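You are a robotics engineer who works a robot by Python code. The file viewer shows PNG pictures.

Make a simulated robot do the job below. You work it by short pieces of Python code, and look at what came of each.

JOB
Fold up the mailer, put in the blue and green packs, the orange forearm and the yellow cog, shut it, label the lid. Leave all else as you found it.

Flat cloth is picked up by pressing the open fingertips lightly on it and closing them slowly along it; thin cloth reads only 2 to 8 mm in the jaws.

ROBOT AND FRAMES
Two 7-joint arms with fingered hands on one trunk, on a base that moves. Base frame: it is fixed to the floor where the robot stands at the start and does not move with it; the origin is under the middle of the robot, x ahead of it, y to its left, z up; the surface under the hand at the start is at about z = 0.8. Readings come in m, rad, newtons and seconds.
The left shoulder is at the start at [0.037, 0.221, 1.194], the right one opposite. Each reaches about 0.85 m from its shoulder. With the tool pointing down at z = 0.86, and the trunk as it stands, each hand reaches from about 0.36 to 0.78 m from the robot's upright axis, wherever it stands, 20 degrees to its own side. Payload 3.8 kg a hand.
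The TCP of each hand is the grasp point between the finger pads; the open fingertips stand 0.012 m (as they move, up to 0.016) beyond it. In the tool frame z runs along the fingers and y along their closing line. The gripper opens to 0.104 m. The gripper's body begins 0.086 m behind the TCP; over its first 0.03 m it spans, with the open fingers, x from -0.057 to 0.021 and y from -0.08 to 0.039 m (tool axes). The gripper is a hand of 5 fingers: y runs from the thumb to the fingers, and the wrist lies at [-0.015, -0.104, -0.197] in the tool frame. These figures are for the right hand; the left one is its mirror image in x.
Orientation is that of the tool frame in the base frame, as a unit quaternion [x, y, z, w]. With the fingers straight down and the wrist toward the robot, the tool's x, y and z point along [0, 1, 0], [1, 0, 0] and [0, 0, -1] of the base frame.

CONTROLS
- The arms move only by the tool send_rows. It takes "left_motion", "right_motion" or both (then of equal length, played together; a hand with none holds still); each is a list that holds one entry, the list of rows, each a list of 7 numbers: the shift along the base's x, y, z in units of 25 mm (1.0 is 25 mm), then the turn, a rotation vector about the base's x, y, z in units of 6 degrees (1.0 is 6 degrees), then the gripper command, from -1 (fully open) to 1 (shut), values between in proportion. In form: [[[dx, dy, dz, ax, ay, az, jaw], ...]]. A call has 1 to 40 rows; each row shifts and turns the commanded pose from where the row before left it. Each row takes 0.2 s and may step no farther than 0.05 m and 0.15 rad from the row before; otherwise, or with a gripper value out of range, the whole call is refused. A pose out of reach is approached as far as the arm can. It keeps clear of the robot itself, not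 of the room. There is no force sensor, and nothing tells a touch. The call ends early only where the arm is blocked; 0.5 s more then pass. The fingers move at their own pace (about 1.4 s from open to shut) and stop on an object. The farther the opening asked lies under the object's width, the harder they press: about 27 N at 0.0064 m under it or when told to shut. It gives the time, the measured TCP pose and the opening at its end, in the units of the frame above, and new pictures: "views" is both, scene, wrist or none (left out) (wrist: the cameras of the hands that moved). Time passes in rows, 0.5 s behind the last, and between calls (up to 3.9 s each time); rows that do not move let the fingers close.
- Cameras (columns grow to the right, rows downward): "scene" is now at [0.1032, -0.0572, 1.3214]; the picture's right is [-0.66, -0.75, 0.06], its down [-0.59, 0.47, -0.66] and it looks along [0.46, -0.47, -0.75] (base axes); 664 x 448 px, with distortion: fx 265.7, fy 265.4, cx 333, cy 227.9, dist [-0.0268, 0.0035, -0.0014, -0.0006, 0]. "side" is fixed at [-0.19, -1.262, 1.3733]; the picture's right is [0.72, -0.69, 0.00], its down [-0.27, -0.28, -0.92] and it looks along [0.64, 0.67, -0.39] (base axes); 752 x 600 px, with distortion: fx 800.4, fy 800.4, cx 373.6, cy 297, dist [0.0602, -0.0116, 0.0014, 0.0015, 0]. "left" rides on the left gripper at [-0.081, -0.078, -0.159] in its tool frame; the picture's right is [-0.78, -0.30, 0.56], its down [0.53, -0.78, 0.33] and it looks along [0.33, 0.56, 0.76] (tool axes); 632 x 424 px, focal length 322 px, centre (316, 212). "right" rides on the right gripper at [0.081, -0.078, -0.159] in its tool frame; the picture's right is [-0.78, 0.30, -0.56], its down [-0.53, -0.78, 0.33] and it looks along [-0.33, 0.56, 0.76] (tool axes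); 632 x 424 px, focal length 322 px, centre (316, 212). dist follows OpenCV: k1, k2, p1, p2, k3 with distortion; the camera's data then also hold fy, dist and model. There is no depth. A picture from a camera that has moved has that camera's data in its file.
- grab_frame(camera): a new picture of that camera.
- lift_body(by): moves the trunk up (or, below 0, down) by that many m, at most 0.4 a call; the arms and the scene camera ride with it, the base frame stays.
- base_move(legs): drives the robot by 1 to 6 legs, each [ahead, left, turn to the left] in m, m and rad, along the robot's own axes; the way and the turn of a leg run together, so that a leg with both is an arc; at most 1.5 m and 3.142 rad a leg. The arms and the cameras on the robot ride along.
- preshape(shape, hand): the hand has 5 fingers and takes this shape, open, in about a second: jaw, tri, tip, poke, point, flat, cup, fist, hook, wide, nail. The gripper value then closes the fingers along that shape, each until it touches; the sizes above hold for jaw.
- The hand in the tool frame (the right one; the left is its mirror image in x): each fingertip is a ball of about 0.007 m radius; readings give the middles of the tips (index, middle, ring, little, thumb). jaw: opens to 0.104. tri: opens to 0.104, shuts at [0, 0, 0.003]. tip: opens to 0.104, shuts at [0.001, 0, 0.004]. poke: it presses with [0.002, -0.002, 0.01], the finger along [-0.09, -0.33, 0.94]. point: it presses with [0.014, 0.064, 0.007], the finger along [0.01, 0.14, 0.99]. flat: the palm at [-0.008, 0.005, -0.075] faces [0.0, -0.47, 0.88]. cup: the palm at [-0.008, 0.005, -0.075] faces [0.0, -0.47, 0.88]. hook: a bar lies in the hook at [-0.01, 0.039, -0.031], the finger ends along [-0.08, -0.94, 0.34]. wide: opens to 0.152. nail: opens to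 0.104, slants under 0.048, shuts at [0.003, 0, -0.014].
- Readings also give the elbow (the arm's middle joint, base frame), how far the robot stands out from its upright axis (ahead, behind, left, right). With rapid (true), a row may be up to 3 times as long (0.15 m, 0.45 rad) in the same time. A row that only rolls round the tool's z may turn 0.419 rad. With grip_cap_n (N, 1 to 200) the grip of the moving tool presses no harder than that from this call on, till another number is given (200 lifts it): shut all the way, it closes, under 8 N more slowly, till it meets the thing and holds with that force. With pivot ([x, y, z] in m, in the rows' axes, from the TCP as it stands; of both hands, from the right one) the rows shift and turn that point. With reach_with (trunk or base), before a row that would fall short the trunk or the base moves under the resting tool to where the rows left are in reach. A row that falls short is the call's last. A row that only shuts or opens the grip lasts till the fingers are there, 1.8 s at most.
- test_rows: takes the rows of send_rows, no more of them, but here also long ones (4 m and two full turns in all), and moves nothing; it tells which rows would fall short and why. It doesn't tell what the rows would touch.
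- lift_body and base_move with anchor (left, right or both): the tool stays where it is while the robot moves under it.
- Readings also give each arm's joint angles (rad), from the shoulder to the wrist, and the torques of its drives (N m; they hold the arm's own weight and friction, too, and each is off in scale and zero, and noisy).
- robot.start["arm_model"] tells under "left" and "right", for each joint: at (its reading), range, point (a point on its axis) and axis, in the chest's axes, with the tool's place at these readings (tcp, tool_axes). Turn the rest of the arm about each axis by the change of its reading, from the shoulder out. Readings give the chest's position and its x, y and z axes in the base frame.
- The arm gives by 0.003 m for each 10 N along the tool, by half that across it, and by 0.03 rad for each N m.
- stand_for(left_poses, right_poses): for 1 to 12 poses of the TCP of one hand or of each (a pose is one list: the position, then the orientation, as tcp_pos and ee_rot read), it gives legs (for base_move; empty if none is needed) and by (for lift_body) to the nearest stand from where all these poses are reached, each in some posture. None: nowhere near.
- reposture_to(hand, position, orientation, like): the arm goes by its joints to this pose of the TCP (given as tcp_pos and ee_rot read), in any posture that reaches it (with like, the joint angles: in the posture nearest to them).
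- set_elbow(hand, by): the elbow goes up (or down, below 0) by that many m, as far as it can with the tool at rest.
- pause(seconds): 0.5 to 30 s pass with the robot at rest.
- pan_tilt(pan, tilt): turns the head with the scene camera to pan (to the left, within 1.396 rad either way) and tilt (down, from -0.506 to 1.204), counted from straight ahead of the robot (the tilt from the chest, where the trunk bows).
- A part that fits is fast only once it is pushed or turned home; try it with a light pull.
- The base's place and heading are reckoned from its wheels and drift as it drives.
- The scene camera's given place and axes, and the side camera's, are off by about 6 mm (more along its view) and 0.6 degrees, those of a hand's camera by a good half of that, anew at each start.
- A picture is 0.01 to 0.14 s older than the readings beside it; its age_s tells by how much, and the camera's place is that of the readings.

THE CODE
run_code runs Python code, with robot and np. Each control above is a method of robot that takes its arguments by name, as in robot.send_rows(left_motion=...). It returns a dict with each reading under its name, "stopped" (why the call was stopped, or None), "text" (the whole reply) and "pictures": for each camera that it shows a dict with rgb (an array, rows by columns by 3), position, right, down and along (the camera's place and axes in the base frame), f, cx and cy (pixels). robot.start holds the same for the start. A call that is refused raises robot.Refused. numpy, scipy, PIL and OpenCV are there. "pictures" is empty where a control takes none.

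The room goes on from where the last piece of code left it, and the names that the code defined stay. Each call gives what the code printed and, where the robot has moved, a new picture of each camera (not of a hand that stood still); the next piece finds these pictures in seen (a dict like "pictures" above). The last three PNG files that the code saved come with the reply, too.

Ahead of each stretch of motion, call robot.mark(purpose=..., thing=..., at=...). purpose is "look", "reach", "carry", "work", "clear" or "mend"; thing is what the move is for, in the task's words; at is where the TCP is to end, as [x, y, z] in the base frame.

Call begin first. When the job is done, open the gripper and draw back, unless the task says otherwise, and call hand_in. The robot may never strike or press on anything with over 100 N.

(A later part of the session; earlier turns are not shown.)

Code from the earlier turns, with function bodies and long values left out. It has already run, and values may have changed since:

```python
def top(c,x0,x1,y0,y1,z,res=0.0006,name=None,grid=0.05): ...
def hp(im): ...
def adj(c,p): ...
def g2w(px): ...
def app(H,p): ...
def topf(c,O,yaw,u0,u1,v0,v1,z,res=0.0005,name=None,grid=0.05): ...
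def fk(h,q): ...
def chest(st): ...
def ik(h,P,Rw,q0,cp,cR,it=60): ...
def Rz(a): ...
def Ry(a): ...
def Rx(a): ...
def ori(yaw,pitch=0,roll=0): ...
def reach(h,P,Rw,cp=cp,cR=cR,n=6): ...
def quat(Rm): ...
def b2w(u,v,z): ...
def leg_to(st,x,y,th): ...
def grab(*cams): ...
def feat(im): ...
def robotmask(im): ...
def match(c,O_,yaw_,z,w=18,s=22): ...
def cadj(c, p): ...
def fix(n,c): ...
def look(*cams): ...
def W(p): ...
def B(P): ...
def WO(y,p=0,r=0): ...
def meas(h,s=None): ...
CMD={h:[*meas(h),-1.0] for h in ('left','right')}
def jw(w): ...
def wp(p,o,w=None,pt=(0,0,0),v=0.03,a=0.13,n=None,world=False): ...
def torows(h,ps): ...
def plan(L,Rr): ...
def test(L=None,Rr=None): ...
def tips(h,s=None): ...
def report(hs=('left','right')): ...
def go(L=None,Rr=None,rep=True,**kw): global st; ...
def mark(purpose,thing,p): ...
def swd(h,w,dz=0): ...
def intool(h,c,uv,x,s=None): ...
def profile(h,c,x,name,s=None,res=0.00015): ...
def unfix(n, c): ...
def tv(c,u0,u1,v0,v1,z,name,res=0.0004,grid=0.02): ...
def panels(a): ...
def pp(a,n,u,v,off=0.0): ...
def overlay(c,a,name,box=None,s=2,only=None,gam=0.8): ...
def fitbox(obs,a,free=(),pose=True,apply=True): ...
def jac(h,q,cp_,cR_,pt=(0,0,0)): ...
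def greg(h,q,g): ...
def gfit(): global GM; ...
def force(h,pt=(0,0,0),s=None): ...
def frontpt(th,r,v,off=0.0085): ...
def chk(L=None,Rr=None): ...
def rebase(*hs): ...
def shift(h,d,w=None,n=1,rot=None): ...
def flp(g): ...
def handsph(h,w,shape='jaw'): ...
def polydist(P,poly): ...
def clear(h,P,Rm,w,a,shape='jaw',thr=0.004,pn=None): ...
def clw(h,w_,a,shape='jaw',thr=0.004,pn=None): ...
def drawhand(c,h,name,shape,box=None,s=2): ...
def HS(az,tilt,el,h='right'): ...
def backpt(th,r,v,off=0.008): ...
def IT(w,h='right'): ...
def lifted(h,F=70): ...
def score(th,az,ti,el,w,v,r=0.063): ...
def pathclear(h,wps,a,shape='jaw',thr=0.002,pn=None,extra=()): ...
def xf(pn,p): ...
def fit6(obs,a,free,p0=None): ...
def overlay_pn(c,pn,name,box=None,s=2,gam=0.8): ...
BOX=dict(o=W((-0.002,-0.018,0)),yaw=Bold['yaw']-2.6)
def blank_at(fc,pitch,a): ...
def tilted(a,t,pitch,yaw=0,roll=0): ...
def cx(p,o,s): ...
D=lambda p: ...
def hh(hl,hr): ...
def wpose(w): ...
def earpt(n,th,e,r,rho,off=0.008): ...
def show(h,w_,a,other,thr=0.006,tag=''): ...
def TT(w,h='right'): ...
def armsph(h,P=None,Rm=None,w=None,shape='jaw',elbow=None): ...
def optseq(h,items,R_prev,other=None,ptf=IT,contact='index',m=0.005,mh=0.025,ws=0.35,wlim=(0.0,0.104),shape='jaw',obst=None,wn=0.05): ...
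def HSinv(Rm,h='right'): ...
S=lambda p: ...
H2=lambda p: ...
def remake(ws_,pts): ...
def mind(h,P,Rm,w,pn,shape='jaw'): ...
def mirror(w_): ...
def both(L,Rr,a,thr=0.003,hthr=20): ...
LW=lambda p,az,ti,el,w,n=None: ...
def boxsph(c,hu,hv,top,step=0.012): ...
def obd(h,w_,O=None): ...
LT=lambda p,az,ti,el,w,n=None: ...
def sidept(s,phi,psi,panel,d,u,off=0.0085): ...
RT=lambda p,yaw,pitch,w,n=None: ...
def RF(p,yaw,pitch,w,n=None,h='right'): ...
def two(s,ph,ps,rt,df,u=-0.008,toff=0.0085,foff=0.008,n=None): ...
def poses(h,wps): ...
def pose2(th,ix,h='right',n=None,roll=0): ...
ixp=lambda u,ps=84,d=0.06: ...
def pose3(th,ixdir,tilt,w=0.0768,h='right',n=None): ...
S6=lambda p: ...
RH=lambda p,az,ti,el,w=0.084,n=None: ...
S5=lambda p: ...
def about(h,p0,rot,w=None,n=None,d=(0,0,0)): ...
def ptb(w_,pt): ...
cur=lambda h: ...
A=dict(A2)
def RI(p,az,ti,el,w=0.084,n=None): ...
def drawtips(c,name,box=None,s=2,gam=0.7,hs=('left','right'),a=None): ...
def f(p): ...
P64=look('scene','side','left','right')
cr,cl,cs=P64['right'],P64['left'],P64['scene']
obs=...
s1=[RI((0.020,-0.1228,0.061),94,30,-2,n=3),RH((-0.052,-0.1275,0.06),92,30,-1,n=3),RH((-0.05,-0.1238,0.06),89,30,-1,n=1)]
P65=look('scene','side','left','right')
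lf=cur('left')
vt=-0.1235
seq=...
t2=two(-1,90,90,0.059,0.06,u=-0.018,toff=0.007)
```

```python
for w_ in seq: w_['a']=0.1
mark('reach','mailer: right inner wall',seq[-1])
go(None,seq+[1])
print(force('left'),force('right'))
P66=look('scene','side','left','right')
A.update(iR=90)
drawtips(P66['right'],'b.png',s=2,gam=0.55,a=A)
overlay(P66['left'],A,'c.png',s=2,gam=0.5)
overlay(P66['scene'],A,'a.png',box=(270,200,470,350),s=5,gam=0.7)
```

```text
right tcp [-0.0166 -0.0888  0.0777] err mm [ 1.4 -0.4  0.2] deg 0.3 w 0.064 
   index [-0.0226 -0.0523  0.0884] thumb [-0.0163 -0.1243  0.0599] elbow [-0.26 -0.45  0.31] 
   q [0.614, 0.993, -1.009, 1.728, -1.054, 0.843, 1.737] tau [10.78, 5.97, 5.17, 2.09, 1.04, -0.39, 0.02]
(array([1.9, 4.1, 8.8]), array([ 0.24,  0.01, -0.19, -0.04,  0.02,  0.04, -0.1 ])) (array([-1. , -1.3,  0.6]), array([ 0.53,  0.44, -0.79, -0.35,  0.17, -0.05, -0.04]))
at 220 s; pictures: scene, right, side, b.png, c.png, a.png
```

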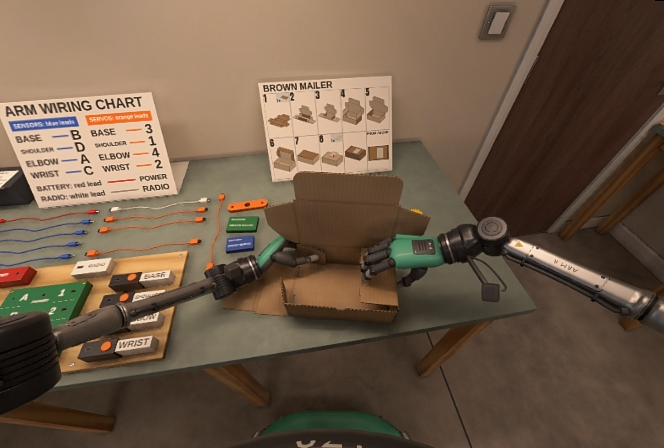

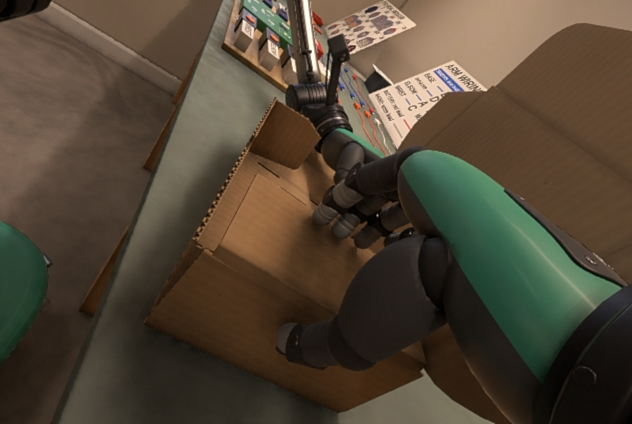

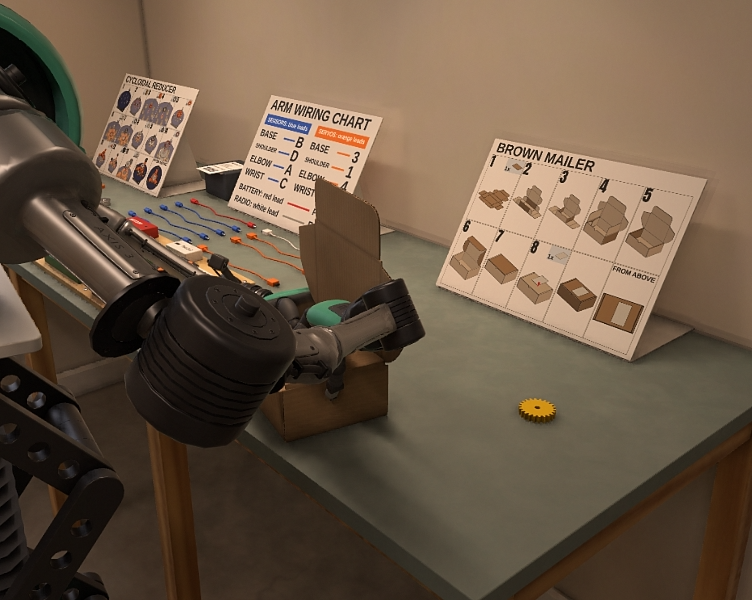

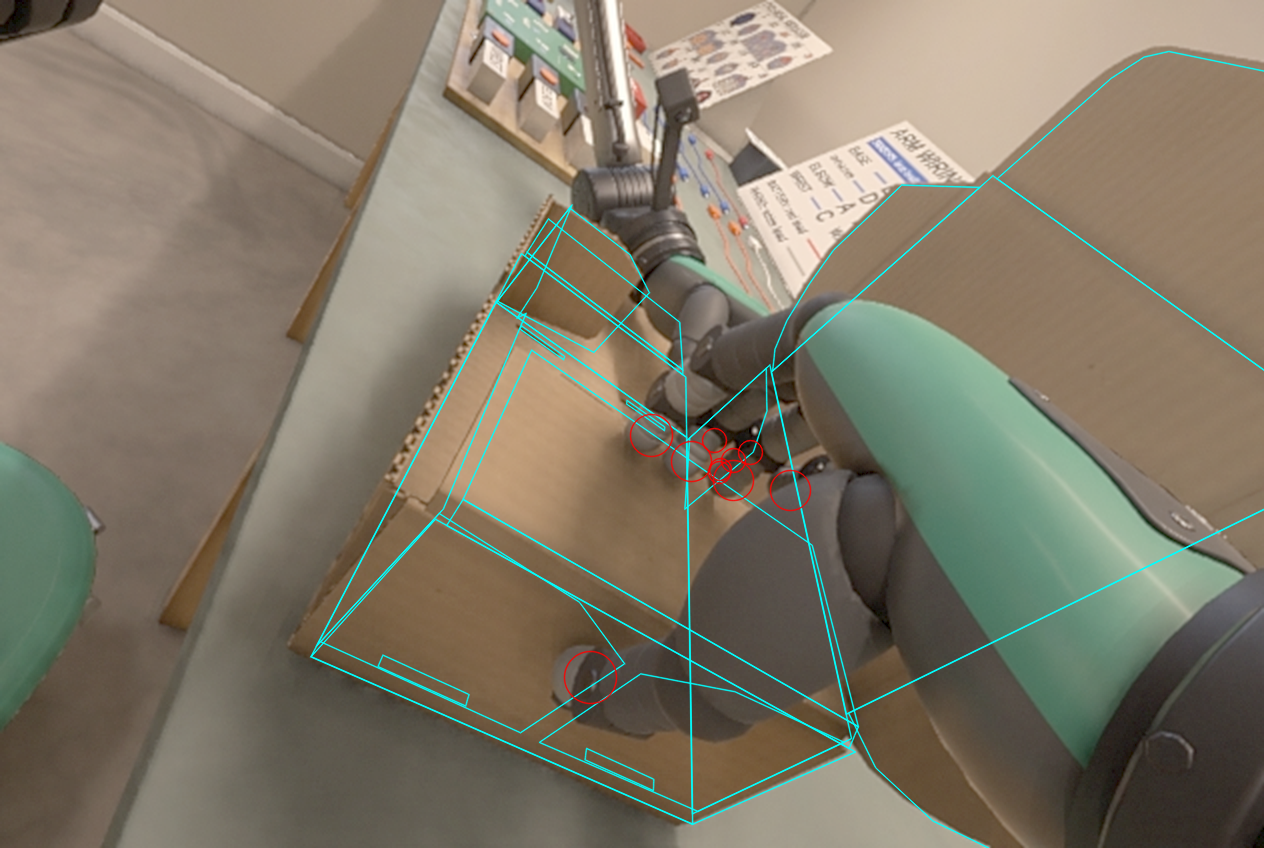

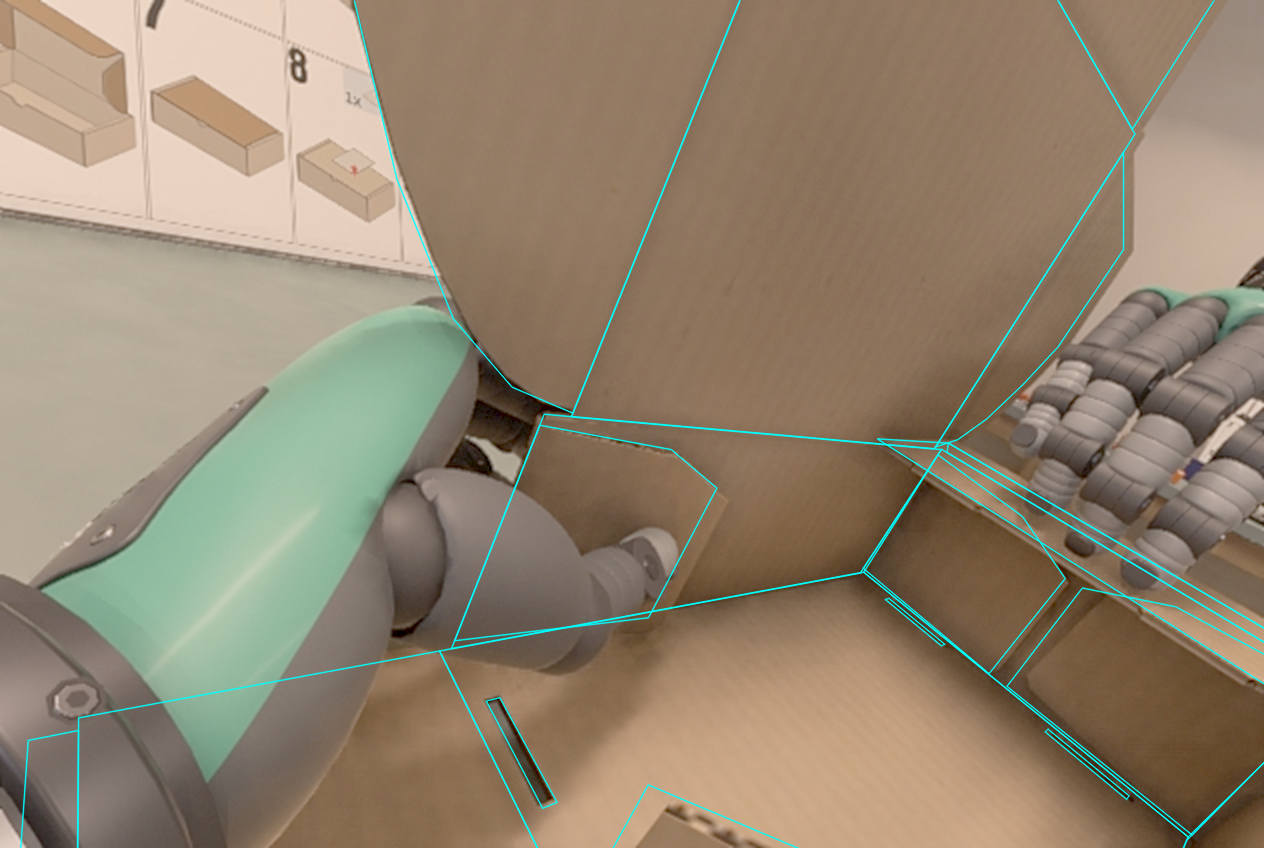

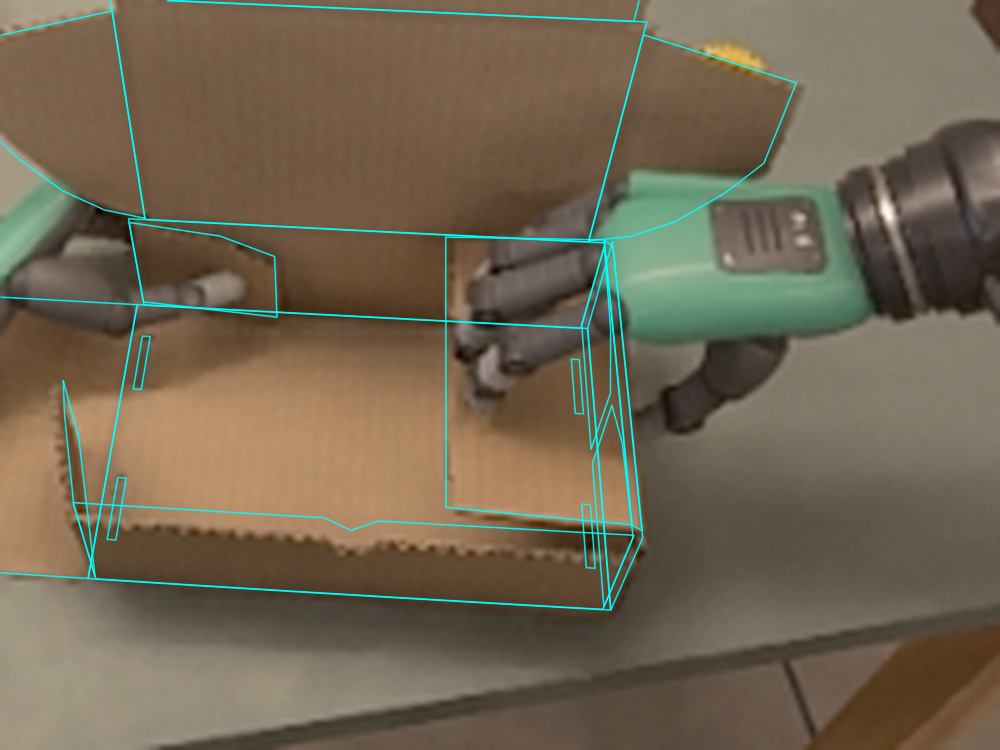

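```python
overlay(P66['right'],None,'b.png',s=2,gam=0.55)
overlay(P66['left'],None,'c.png',s=2,gam=0.5)
overlay(P66['scene'],None,'a.png',box=(270,200,470,350),s=5,gam=0.7)
```

```text
at 220 s; pictures: b.png, c.png, a.png
```

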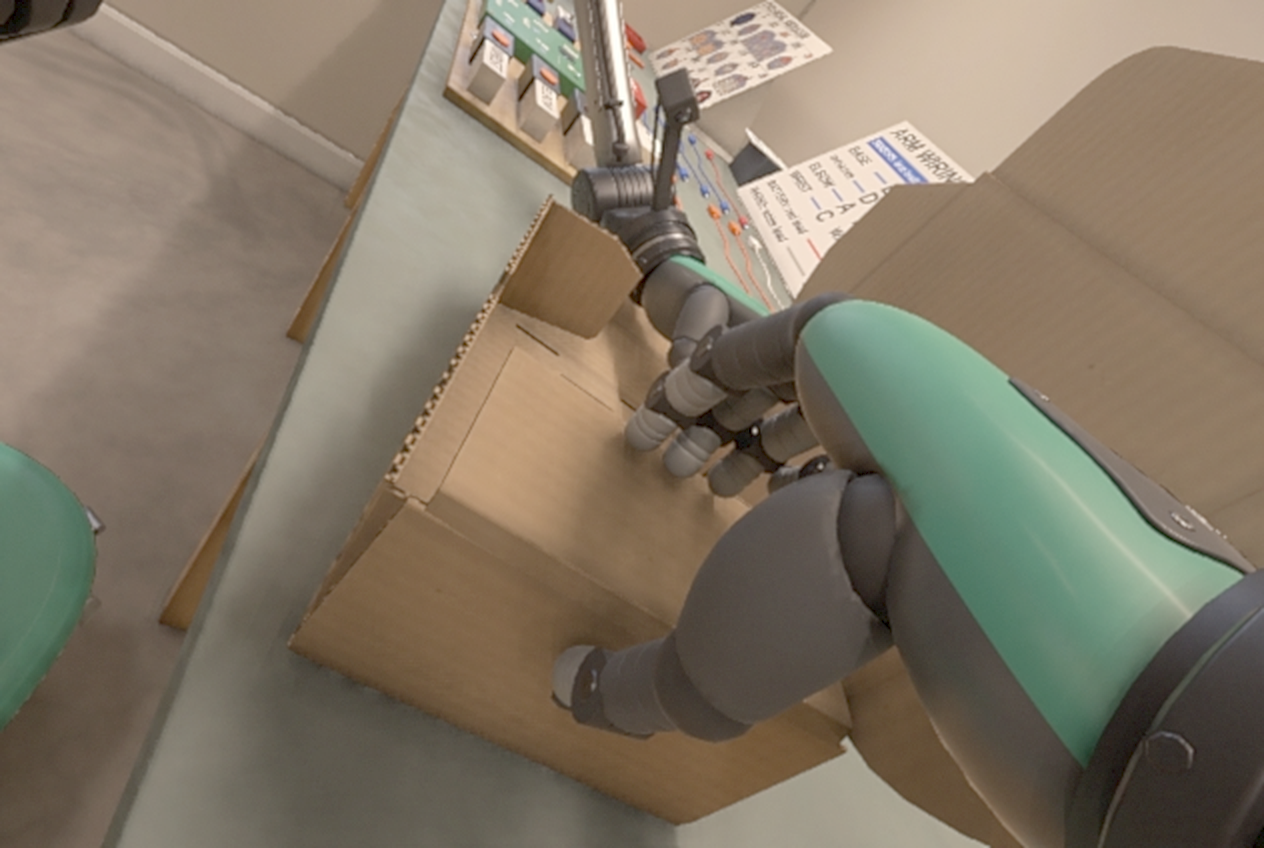

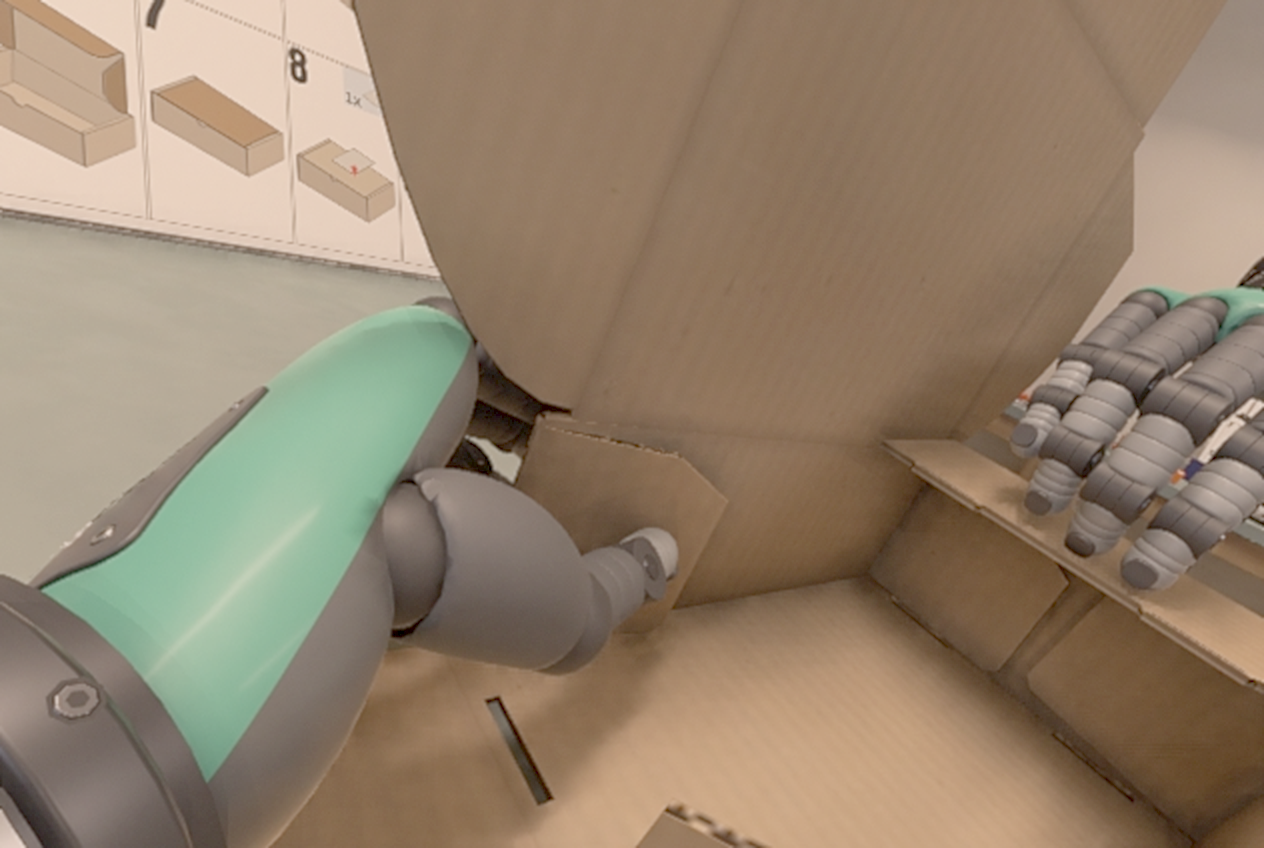

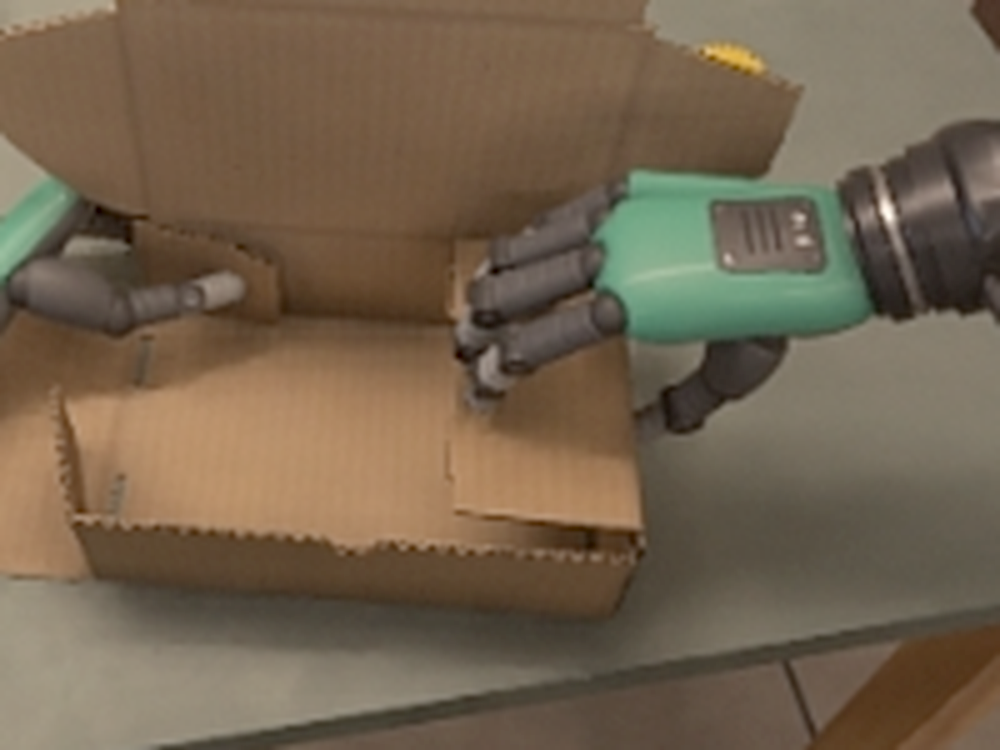

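```python
cr,cl,cs=P66['right'],P66['left'],P66['scene']
obs=[(cr,H2((517,325)),'base',-.055,.109),(cr,H2((558,355)),'base',-.024,.109),(cr,H2((290,648)),'base',-.074,-.1175),(cr,H2((677,826)),'base',.074,-.1175),
(cr,H2((389,478)),'F',-.149,-.113),(cr,H2((551,196)),'F',-.149,.113),(cr,H2((514,347)),'iR',-.068,-.272),(cr,H2((408,499)),'oR',-.074,-.191),(cr,H2((846,751)),'oR',.074,-.191),(cr,H2((988,172)),'lid',.293,.105),
(cl,H2((493,699)),'base',.055,.109),(cl,H2((546,801)),'base',.024,.109),(cl,H2((892,597)),'base',.055,-.109),(cl,H2((948,645)),'base',.024,-.109),(cl,H2((1053,732)),'base',-.024,-.109),(cl,H2((1133,798)),'base',-.055,-.109),
(cl,H2((1144,130)),'lid',.293,-.105),(cl,H2((570,412)),'B',.149,.105),(cl,H2((883,442)),'iR',.068,-.272),
(cl,H2((994,671)),'eBR',.077,-.183),(cl,H2((1069,582)),'eBR',.131,-.183),(cl,H2((1025,684)),'eFR',-.077,-.183),(cl,H2((668,806)),'F',-.149,.113),
(cs,S5((75,518)),'F',-.149,.113),(cs,S5((92,578)),'base',-.074,.1165),(cs,S5((612,616)),'base',-.074,-.1165),(cs,S5((635,558)),'F',-.149,-.113),(cs,S5((454,512)),'iR',-.068,-.272),(cs,S5((147,337)),'base',.055,.109),(cs,S5((121,476)),'base',-.024,.109),(cs,S5((803,88)),'flR',.263,-.171)]
fitbox(obs,A,free=('F','B','oR','iR','lid'))
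print(BOX); report()
```

```text
shift [0.0031 0.0081] turn -5.93 {'F': np.float64(119.1), 'B': np.float64(91.2), 'oR': np.float64(82.5), 'iR': np.float64(100.3), 'lid': np.float64(-0.4)} res [14.3 14.1 25.6  5.9 76.8 56.4  4.9  9.3 10.  14.1 24.  30.   7.8  8.2 11.4 16.7  8.8 16.5  4.9 11.2  8.8 50.6 62.1 23.1  9.4  7.8 17.5  4.5  4.9  6.3  4.7]
{'o': array([ 0.448 , -0.4535,  0.8014]), 'yaw': np.float64(-21.20400945086652)}
left tcp [0.0573 0.0641 0.0396] err mm [4.8 2.6 1.5] deg 0.2 w 0.0108 
   index [0.0689 0.0589 0.0486] thumb [0.051  0.0629 0.0386] elbow [-0.3   0.34  0.26] 
   q [0.698, 0.641, -1.386, 1.133, 0.354, 0.709, 1.567] tau [7.36, 1.35, 1.85, 3.13, -0.75, -0.04, -0.23]
right tcp [-0.0096 -0.0984  0.0777] err mm [ 1.5 -0.3  0.2] deg 0.3 w 0.064 
   index [-0.0193 -0.0627  0.0884] thumb [-0.0056 -0.1337  0.0599] elbow [-0.21 -0.48  0.31] 
   q [0.614, 0.993, -1.009, 1.728, -1.054, 0.843, 1.737] tau [10.78, 5.97, 5.17, 2.09, 1.04, -0.39, 0.02]
at 220 s; pictures: none, as the robot has not moved
```

```python
obs=[o for o in obs if not (o[0] is cl and o[2]=='F')]
BOX['o']=np.array([0.4429,-0.4604,0.8014]); BOX['yaw']=-15.3; A.update(F=85,B=91,oR=90,iR=90,lid=0)
fitbox(obs,A,free=('F','B','oR','iR','lid'))
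print(BOX); report()
```

```text
shift [-0.0022  0.0002] turn -0.87 {'F': np.float64(83.3), 'B': np.float64(89.5), 'oR': np.float64(89.6), 'iR': np.float64(91.8), 'lid': np.float64(1.8)} res [1.5 2.7 4.1 3.5 2.3 3.1 3.8 7.8 0.7 2.6 1.3 3.7 3.5 3.1 3.3 5.2 3.4 0.9 2.2 3.8 2.8 2.9 2.5 1.5 1.  1.9 2.3 0.1 0.5 0.8]
{'o': array([ 0.4409, -0.4596,  0.8014]), 'yaw': np.float64(-16.16755446583207)}
left tcp [0.0678 0.0667 0.0396] err mm [5.  2.2 1.5] deg 0.2 w 0.0108 
   index [0.079  0.0605 0.0486] thumb [0.0615 0.0661 0.0386] elbow [-0.27  0.37  0.26] 
   q [0.698, 0.641, -1.386, 1.133, 0.354, 0.709, 1.567] tau [7.36, 1.35, 1.85, 3.13, -0.75, -0.04, -0.23]
right tcp [-0.013  -0.0892  0.0777] err mm [ 1.4 -0.4  0.2] deg 0.3 w 0.064 
   index [-0.0196 -0.0529  0.0885] thumb [-0.0122 -0.1248  0.06  ] elbow [-0.25 -0.45  0.31] 
   q [0.614, 0.993, -1.009, 1.728, -1.054, 0.843, 1.737] tau [10.78, 5.97, 5.17, 2.09, 1.04, -0.39, 0.02]
at 220 s; pictures: none, as the robot has not moved
```

```python
U=-0.012
s2=[two(-1,90,ps,rt,df,u=U,toff=0.0068,foff=0.008,n=n)[0] for ps,rt,df,n in [(104,0.057,0.058,2),(118,0.054,0.056,2),(134,0.049,0.055,3)]]
mark('work','mailer: roll right inner wall over',s2[-1])
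go(None,s2+[2])
print(force('left'),force('right'))
P67=look('scene','side','left','right')
A.update(iR=134)
drawtips(P67['right'],'b.png',s=2,gam=0.55)
overlay(P67['left'],A,'c.png',s=2,gam=0.5)
overlay(P67['scene'],A,'a.png',box=(270,200,470,350),s=5,gam=0.7)
```

```text
right tcp [-0.0106 -0.0936  0.052 ] err mm [ 1.4 -0.2  0.8] deg 0.4 w 0.0398 
   index [-0.0154 -0.0694  0.0484] thumb [-0.0133 -0.1207  0.0507] elbow [-0.21 -0.43  0.33] 
   q [0.869, 0.911, -1.25, 1.799, -1.646, 0.942, 2.337] tau [12.05, 2.27, 4.73, 1.64, 0.48, -1.05, 0.03]
(array([1.3, 5. , 9.8]), array([ 0.34, -0.33, -0.18, -0.52, -0.02,  0.08, -0.06])) (array([-1.7, -4.1,  4.4]), array([ 1.52, -0.07, -1.04, -0.38,  0.06, -0.01,  0.03]))
at 223 s; pictures: scene, right, side, b.png, c.png, a.png
```

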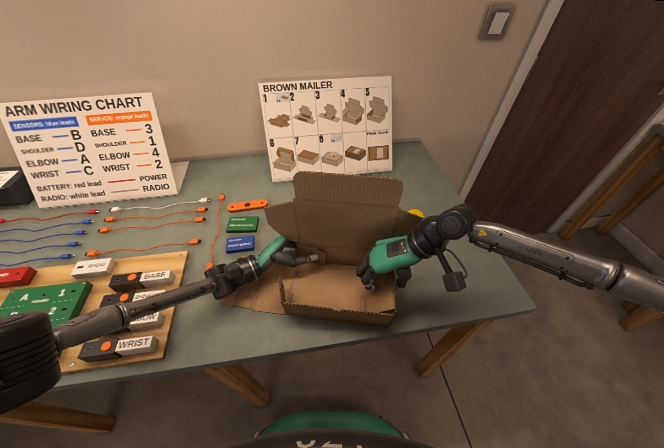

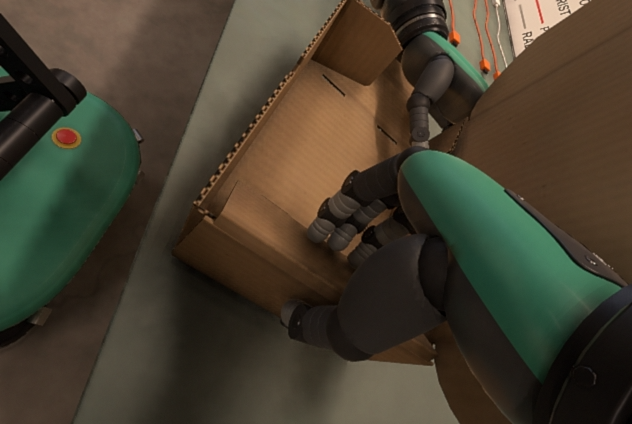

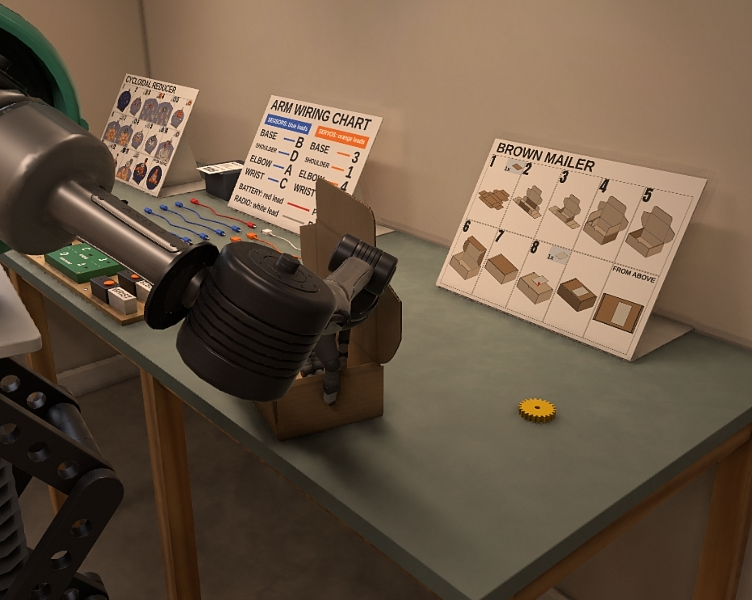

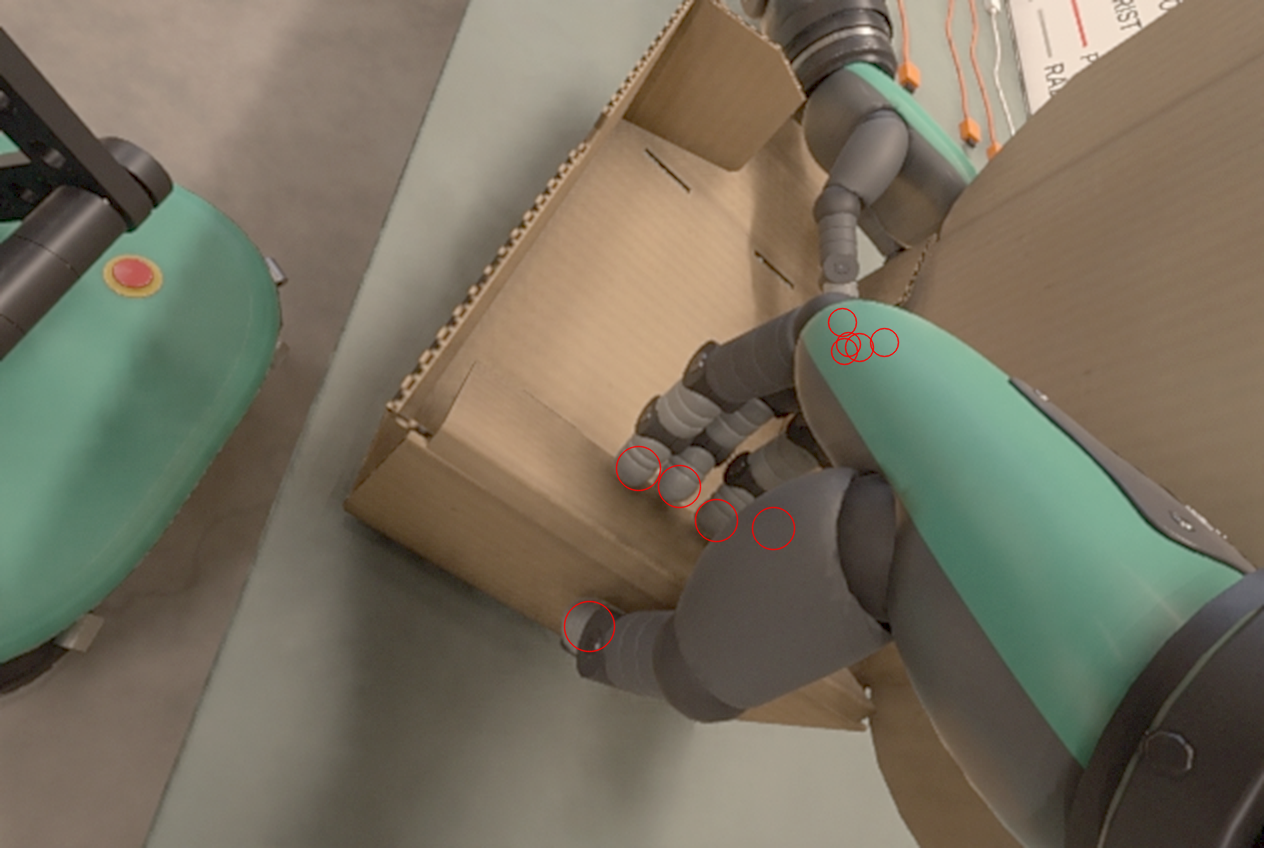

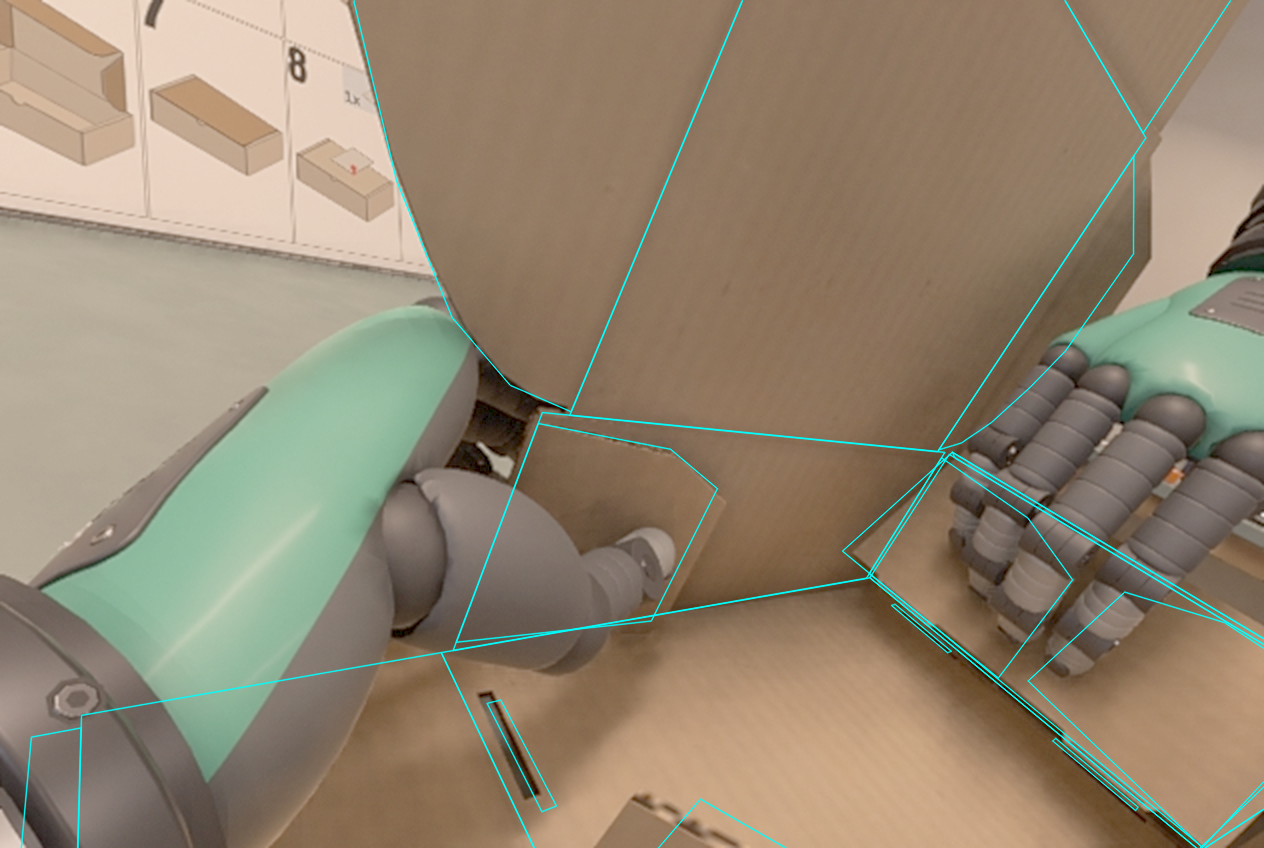

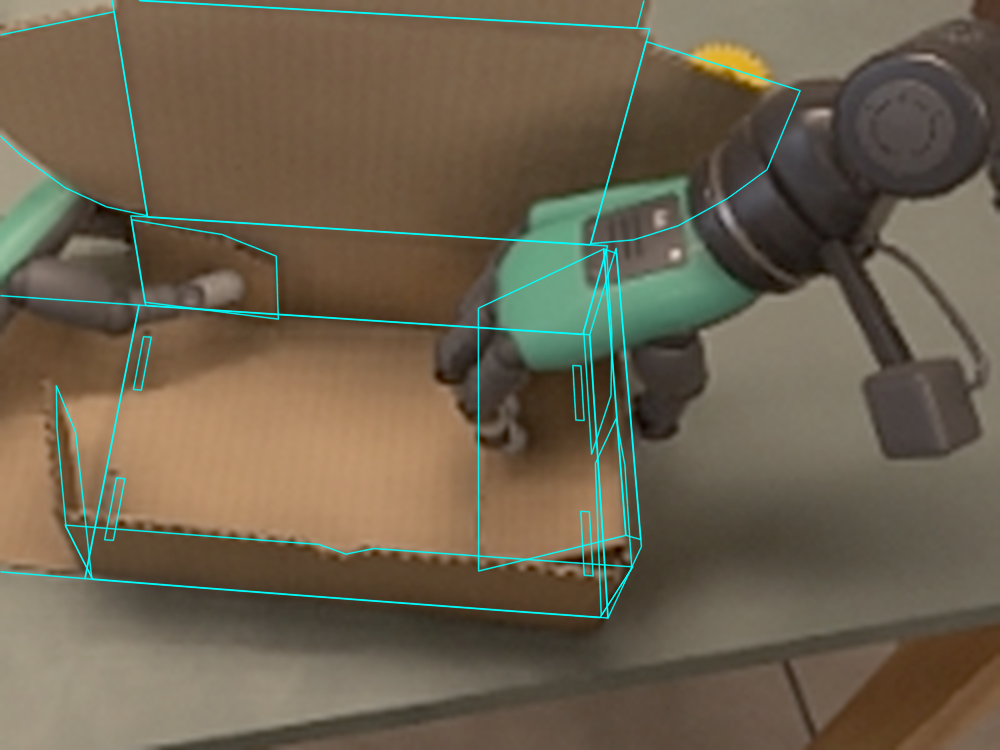

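```python
overlay(P67['left'],None,'c.png',s=2,gam=0.5)
overlay(P67['scene'],None,'a.png',box=(270,200,470,350),s=5,gam=0.6)
print(tips('right'))
```

```text
[[-0.0154 -0.0694  0.0484]
 [ 0.0011 -0.0663  0.0477]
 [ 0.0165 -0.0708  0.0506]
 [ 0.0307 -0.0682  0.0624]
 [-0.0133 -0.1207  0.0507]]
at 223 s; pictures: c.png, a.png
```

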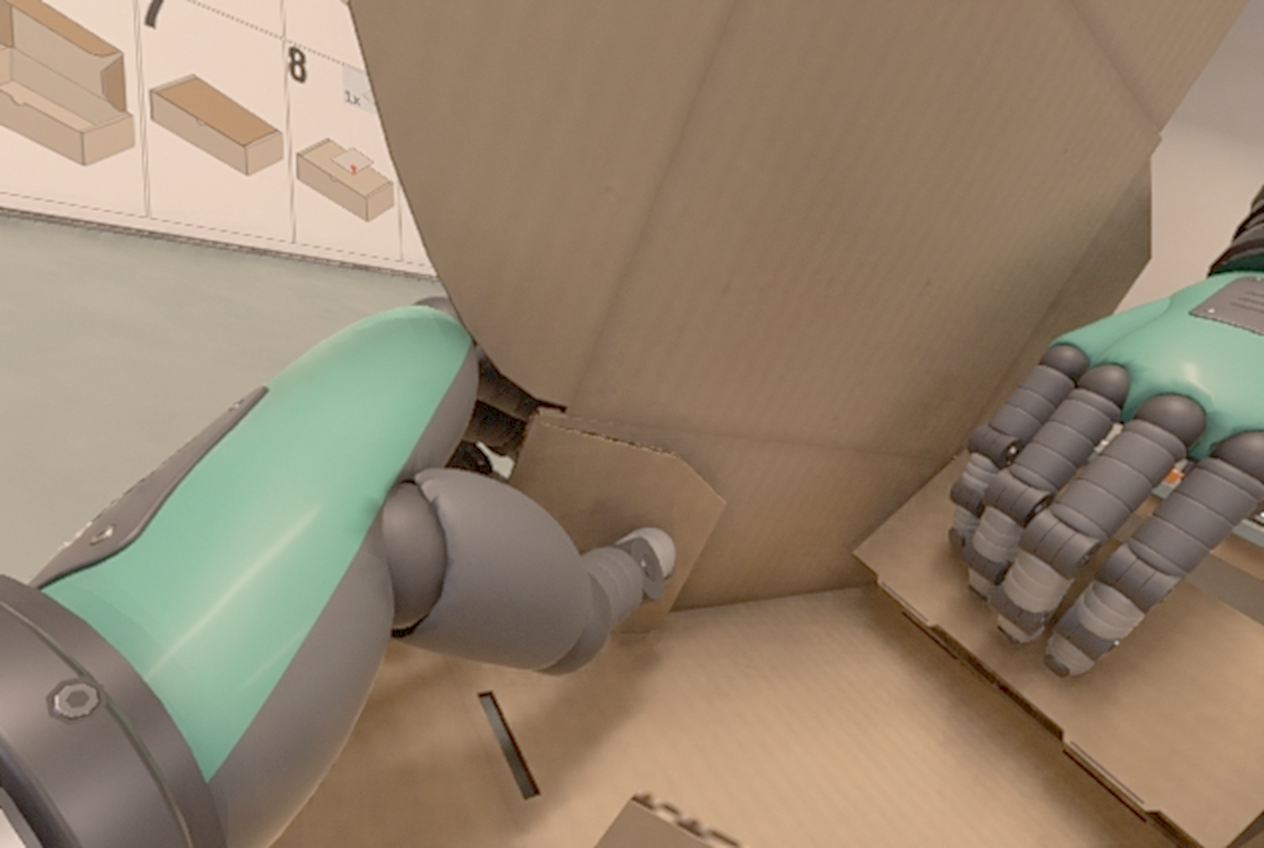

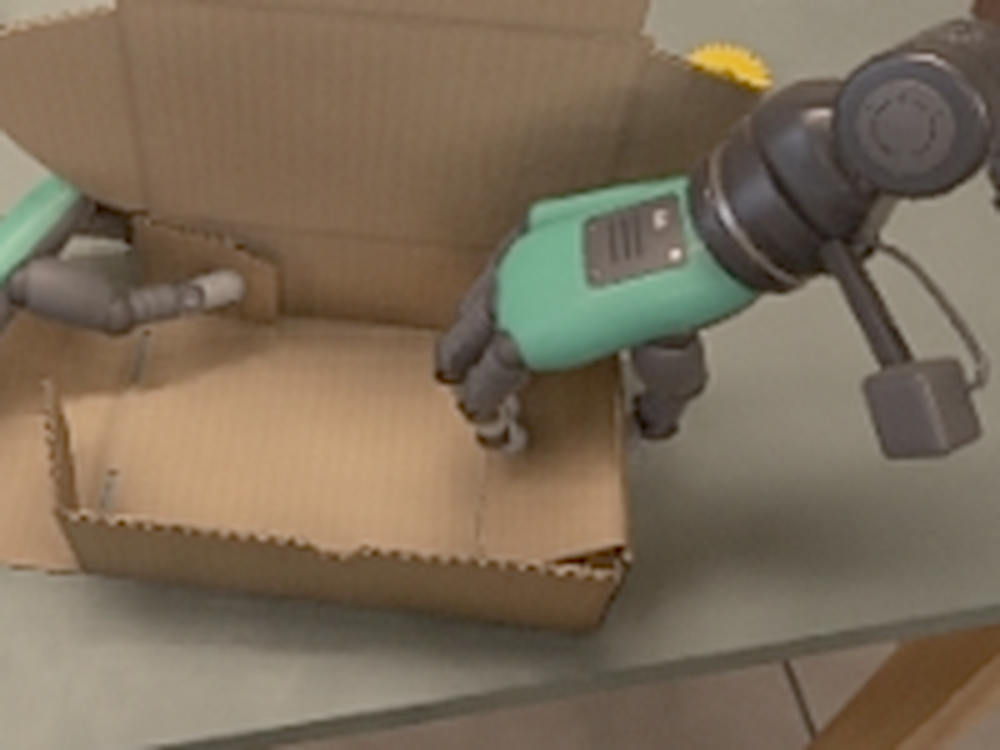

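```python
cr,cl,cs=P67['right'],P67['left'],P67['scene']
obs=[(cr,H2((647,150)),'base',-.055,.109),(cr,H2((690,191)),'base',-.024,.109),(cr,H2((755,252)),'base',.024,.109),(cr,H2((794,287)),'base',.055,.109),(cr,H2((346,506)),'base',-.074,-.1175),
(cr,H2((391,406)),'F',-.149,-.113),(cr,H2((474,364)),'iR',-.068,-.272),(cr,H2((412,433)),'oR',-.074,-.191),(cr,H2((864,729)),'oR',.074,-.191),
(cl,H2((486,693)),'base',.055,.109),(cl,H2((532,796)),'base',.024,.109),(cl,H2((903,611)),'base',.055,-.109),(cl,H2((959,660)),'base',.024,-.109),(cl,H2((1147,818)),'base',-.055,-.109),
(cl,H2((1161,134)),'lid',.293,-.105),(cl,H2((566,408)),'B',.149,.105),(cl,H2((853,552)),'iR',.068,-.272),
(cs,S5((62,513)),'F',-.149,.113),(cs,S5((82,573)),'base',-.074,.1165),(cs,S5((598,631)),'base',-.074,-.1165),(cs,S5((620,573)),'F',-.149,-.113),(cs,S5((148,332)),'base',.055,.109),(cs,S5((114,470)),'base',-.024,.109)]
fitbox(obs,A,free=('F','B','oR','iR','lid'))
print(BOX); report(); print(tips('right'))
lf=cur('left')
for ph,ps,rt,df in [(90,150,0.043,0.054),(90,162,0.036,0.053),(90,172,0.028,0.052),(90,179,0.025,0.052)]:
    t=two(-1,ph,ps,rt,df,u=-0.008,toff=0.009,foff=0.008); print(t[1:]); show('right',t[0],dict(A,oR=ph,iR=ps),lf,thr=0.008)
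```

```text
shift [-0.0012  0.0032] turn -2.42 {'F': np.float64(83.7), 'B': np.float64(89.9), 'oR': np.float64(90.0), 'iR': np.float64(138.1), 'lid': np.float64(0.9)} res [0.1 1.2 1.2 1.6 1.8 0.3 2.3 4.3 1.3 0.7 1.5 1.2 1.  5.1 2.9 1.2 6.5 2.2 2.1 0.9 1.3 0.4 0.2]
{'o': array([ 0.4406, -0.4562,  0.8014]), 'yaw': np.float64(-18.582823330790504)}
left tcp [0.0662 0.0664 0.0399] err mm [4.8 2.3 1.8] deg 0.4 w 0.0107 
   index [0.0789 0.0613 0.0486] thumb [0.0602 0.0647 0.0383] elbow [-0.28  0.36  0.26] 
   q [0.698, 0.641, -1.386, 1.131, 0.354, 0.71, 1.571] tau [7.16, 0.65, 1.55, 2.59, -0.89, -0.21, -0.23]
right tcp [-0.0054 -0.0971  0.052 ] err mm [ 1.4 -0.1  0.8] deg 0.4 w 0.0398 
   index [-0.0111 -0.0731  0.0484] thumb [-0.0069 -0.1242  0.0507] elbow [-0.19 -0.44  0.33] 
   q [0.869, 0.911, -1.25, 1.799, -1.646, 0.942, 2.337] tau [12.05, 2.27, 4.73, 1.64, 0.48, -1.05, 0.03]
[[-0.0111 -0.0731  0.0484]
 [ 0.0052 -0.0693  0.0477]
 [ 0.0208 -0.0732  0.0506]
 [ 0.0348 -0.0699  0.0624]
 [-0.0069 -0.1242  0.0507]]
(-9, np.float64(0.036))
 [-0.008 -0.126  0.044] 0.431 (113, 'index_tip', 'little') {'eFR:thumb': 3, 'eFR:thumb_tip': 3, 'eBR:thumb': 8, 'oR:thumb': -1, 'oR:thumb_tip': 0, 'sR:thumb': 0, 'iR:ring_tip': 2, 'iR:middle_tip': 0, 'iR:thumb': 6, 'iR:index_tip': 0}
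(-10, np.float64(0.026))
 [-0.008 -0.126  0.037] 0.433 (117, 'index_tip', 'little') {'eFR:thumb': 4, 'eFR:thumb_tip': 4, 'oR:thumb': 0, 'oR:thumb_tip': 0, 'sR:thumb': 2, 'iR:ring_tip': 2, 'iR:middle_tip': 0, 'iR:index_tip': 0}
(-4, np.float64(0.016))
 [-0.008 -0.126  0.029] 0.436 (128, 'index_tip', 'little') {'eFR:thumb': 6, 'eFR:thumb_tip': 4, 'oR:thumb': 2, 'oR:thumb_tip': 0, 'iR:index': 7, 'iR:index_tip': 0, 'iR:ring_tip': 1, 'iR:middle_tip': 0, 'iR:ring': 8, 'iR:middle': 7, 'iR:little_tip': 4}
(-2, np.float64(0.01))
 [-0.008 -0.126  0.026] 0.438 (134, 'index_tip', 'little') {'eFR:middle_tip': 7, 'eFR:thumb': 7, 'eFR:index_tip': 4, 'eFR:thumb_tip': 4, 'eBR:ring_tip': 5, 'eBR:middle_tip': 4, 'eBR:little_tip': 5, 'oR:middle_tip': 8, 'oR:thumb': 3, 'oR:index_tip': 8, 'oR:thumb_tip': 0, 'iR:index': 5, 'iR:little': 6, 'iR:index_tip': 0, 'iR:ring_tip': 0, 'iR:middle_tip': 0, 'iR:ring': 5, 'iR:middle': 5, 'iR:little_tip': 1}
at 223 s; pictures: none, as the robot has not moved
```

```python
s2=[two(-1,90,ps,rt,df,u=-0.008,toff=0.0085,foff=0.008,n=n)[0] for ps,rt,df,n in [(150,0.043,0.054,3),(162,0.036,0.053,3)]]
mark('work','mailer: roll right inner wall over',s2[-1])
go(None,s2+[2])
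print(force('left'),force('right')); print(tips('right'))
P68=look('scene','side','left','right')
A.update(iR=162)
overlay(P68['right'],None,'b.png',s=2,gam=0.55)
overlay(P68['left'],None,'c.png',s=2,gam=0.5)
overlay(P68['scene'],A,'a.png',box=(270,200,470,350),s=5,gam=0.7)
```

```text
right tcp [-0.0065 -0.1071  0.0367] err mm [ 1.5 -2.9  0.7] deg 0.4 w 0.0241 
   index [-0.0121 -0.0931  0.0318] thumb [-0.0067 -0.1226  0.0376] elbow [-0.18 -0.44  0.33] 
   q [0.895, 0.881, -1.299, 1.801, -1.796, 0.997, 2.494] tau [10.33, -0.91, 3.85, 2.53, 1.28, -1.82, 0.14]
(array([1.2, 5.5, 9.7]), array([ 0.97, -0.02, -0.43, -0.3 , -0.07,  0.08, -0.14])) (array([ -0. , -10. ,   7.9]), array([ 1.26,  0.29, -0.79, -0.96,  0.22, -0.07,  0.03]))
[[-0.0121 -0.0931  0.0318]
 [ 0.0046 -0.0906  0.0318]
 [ 0.0217 -0.0914  0.0334]
 [ 0.0368 -0.0873  0.0451]
 [-0.0067 -0.1226  0.0376]]
at 225 s; pictures: scene, right, side, b.png, c.png, a.png
```

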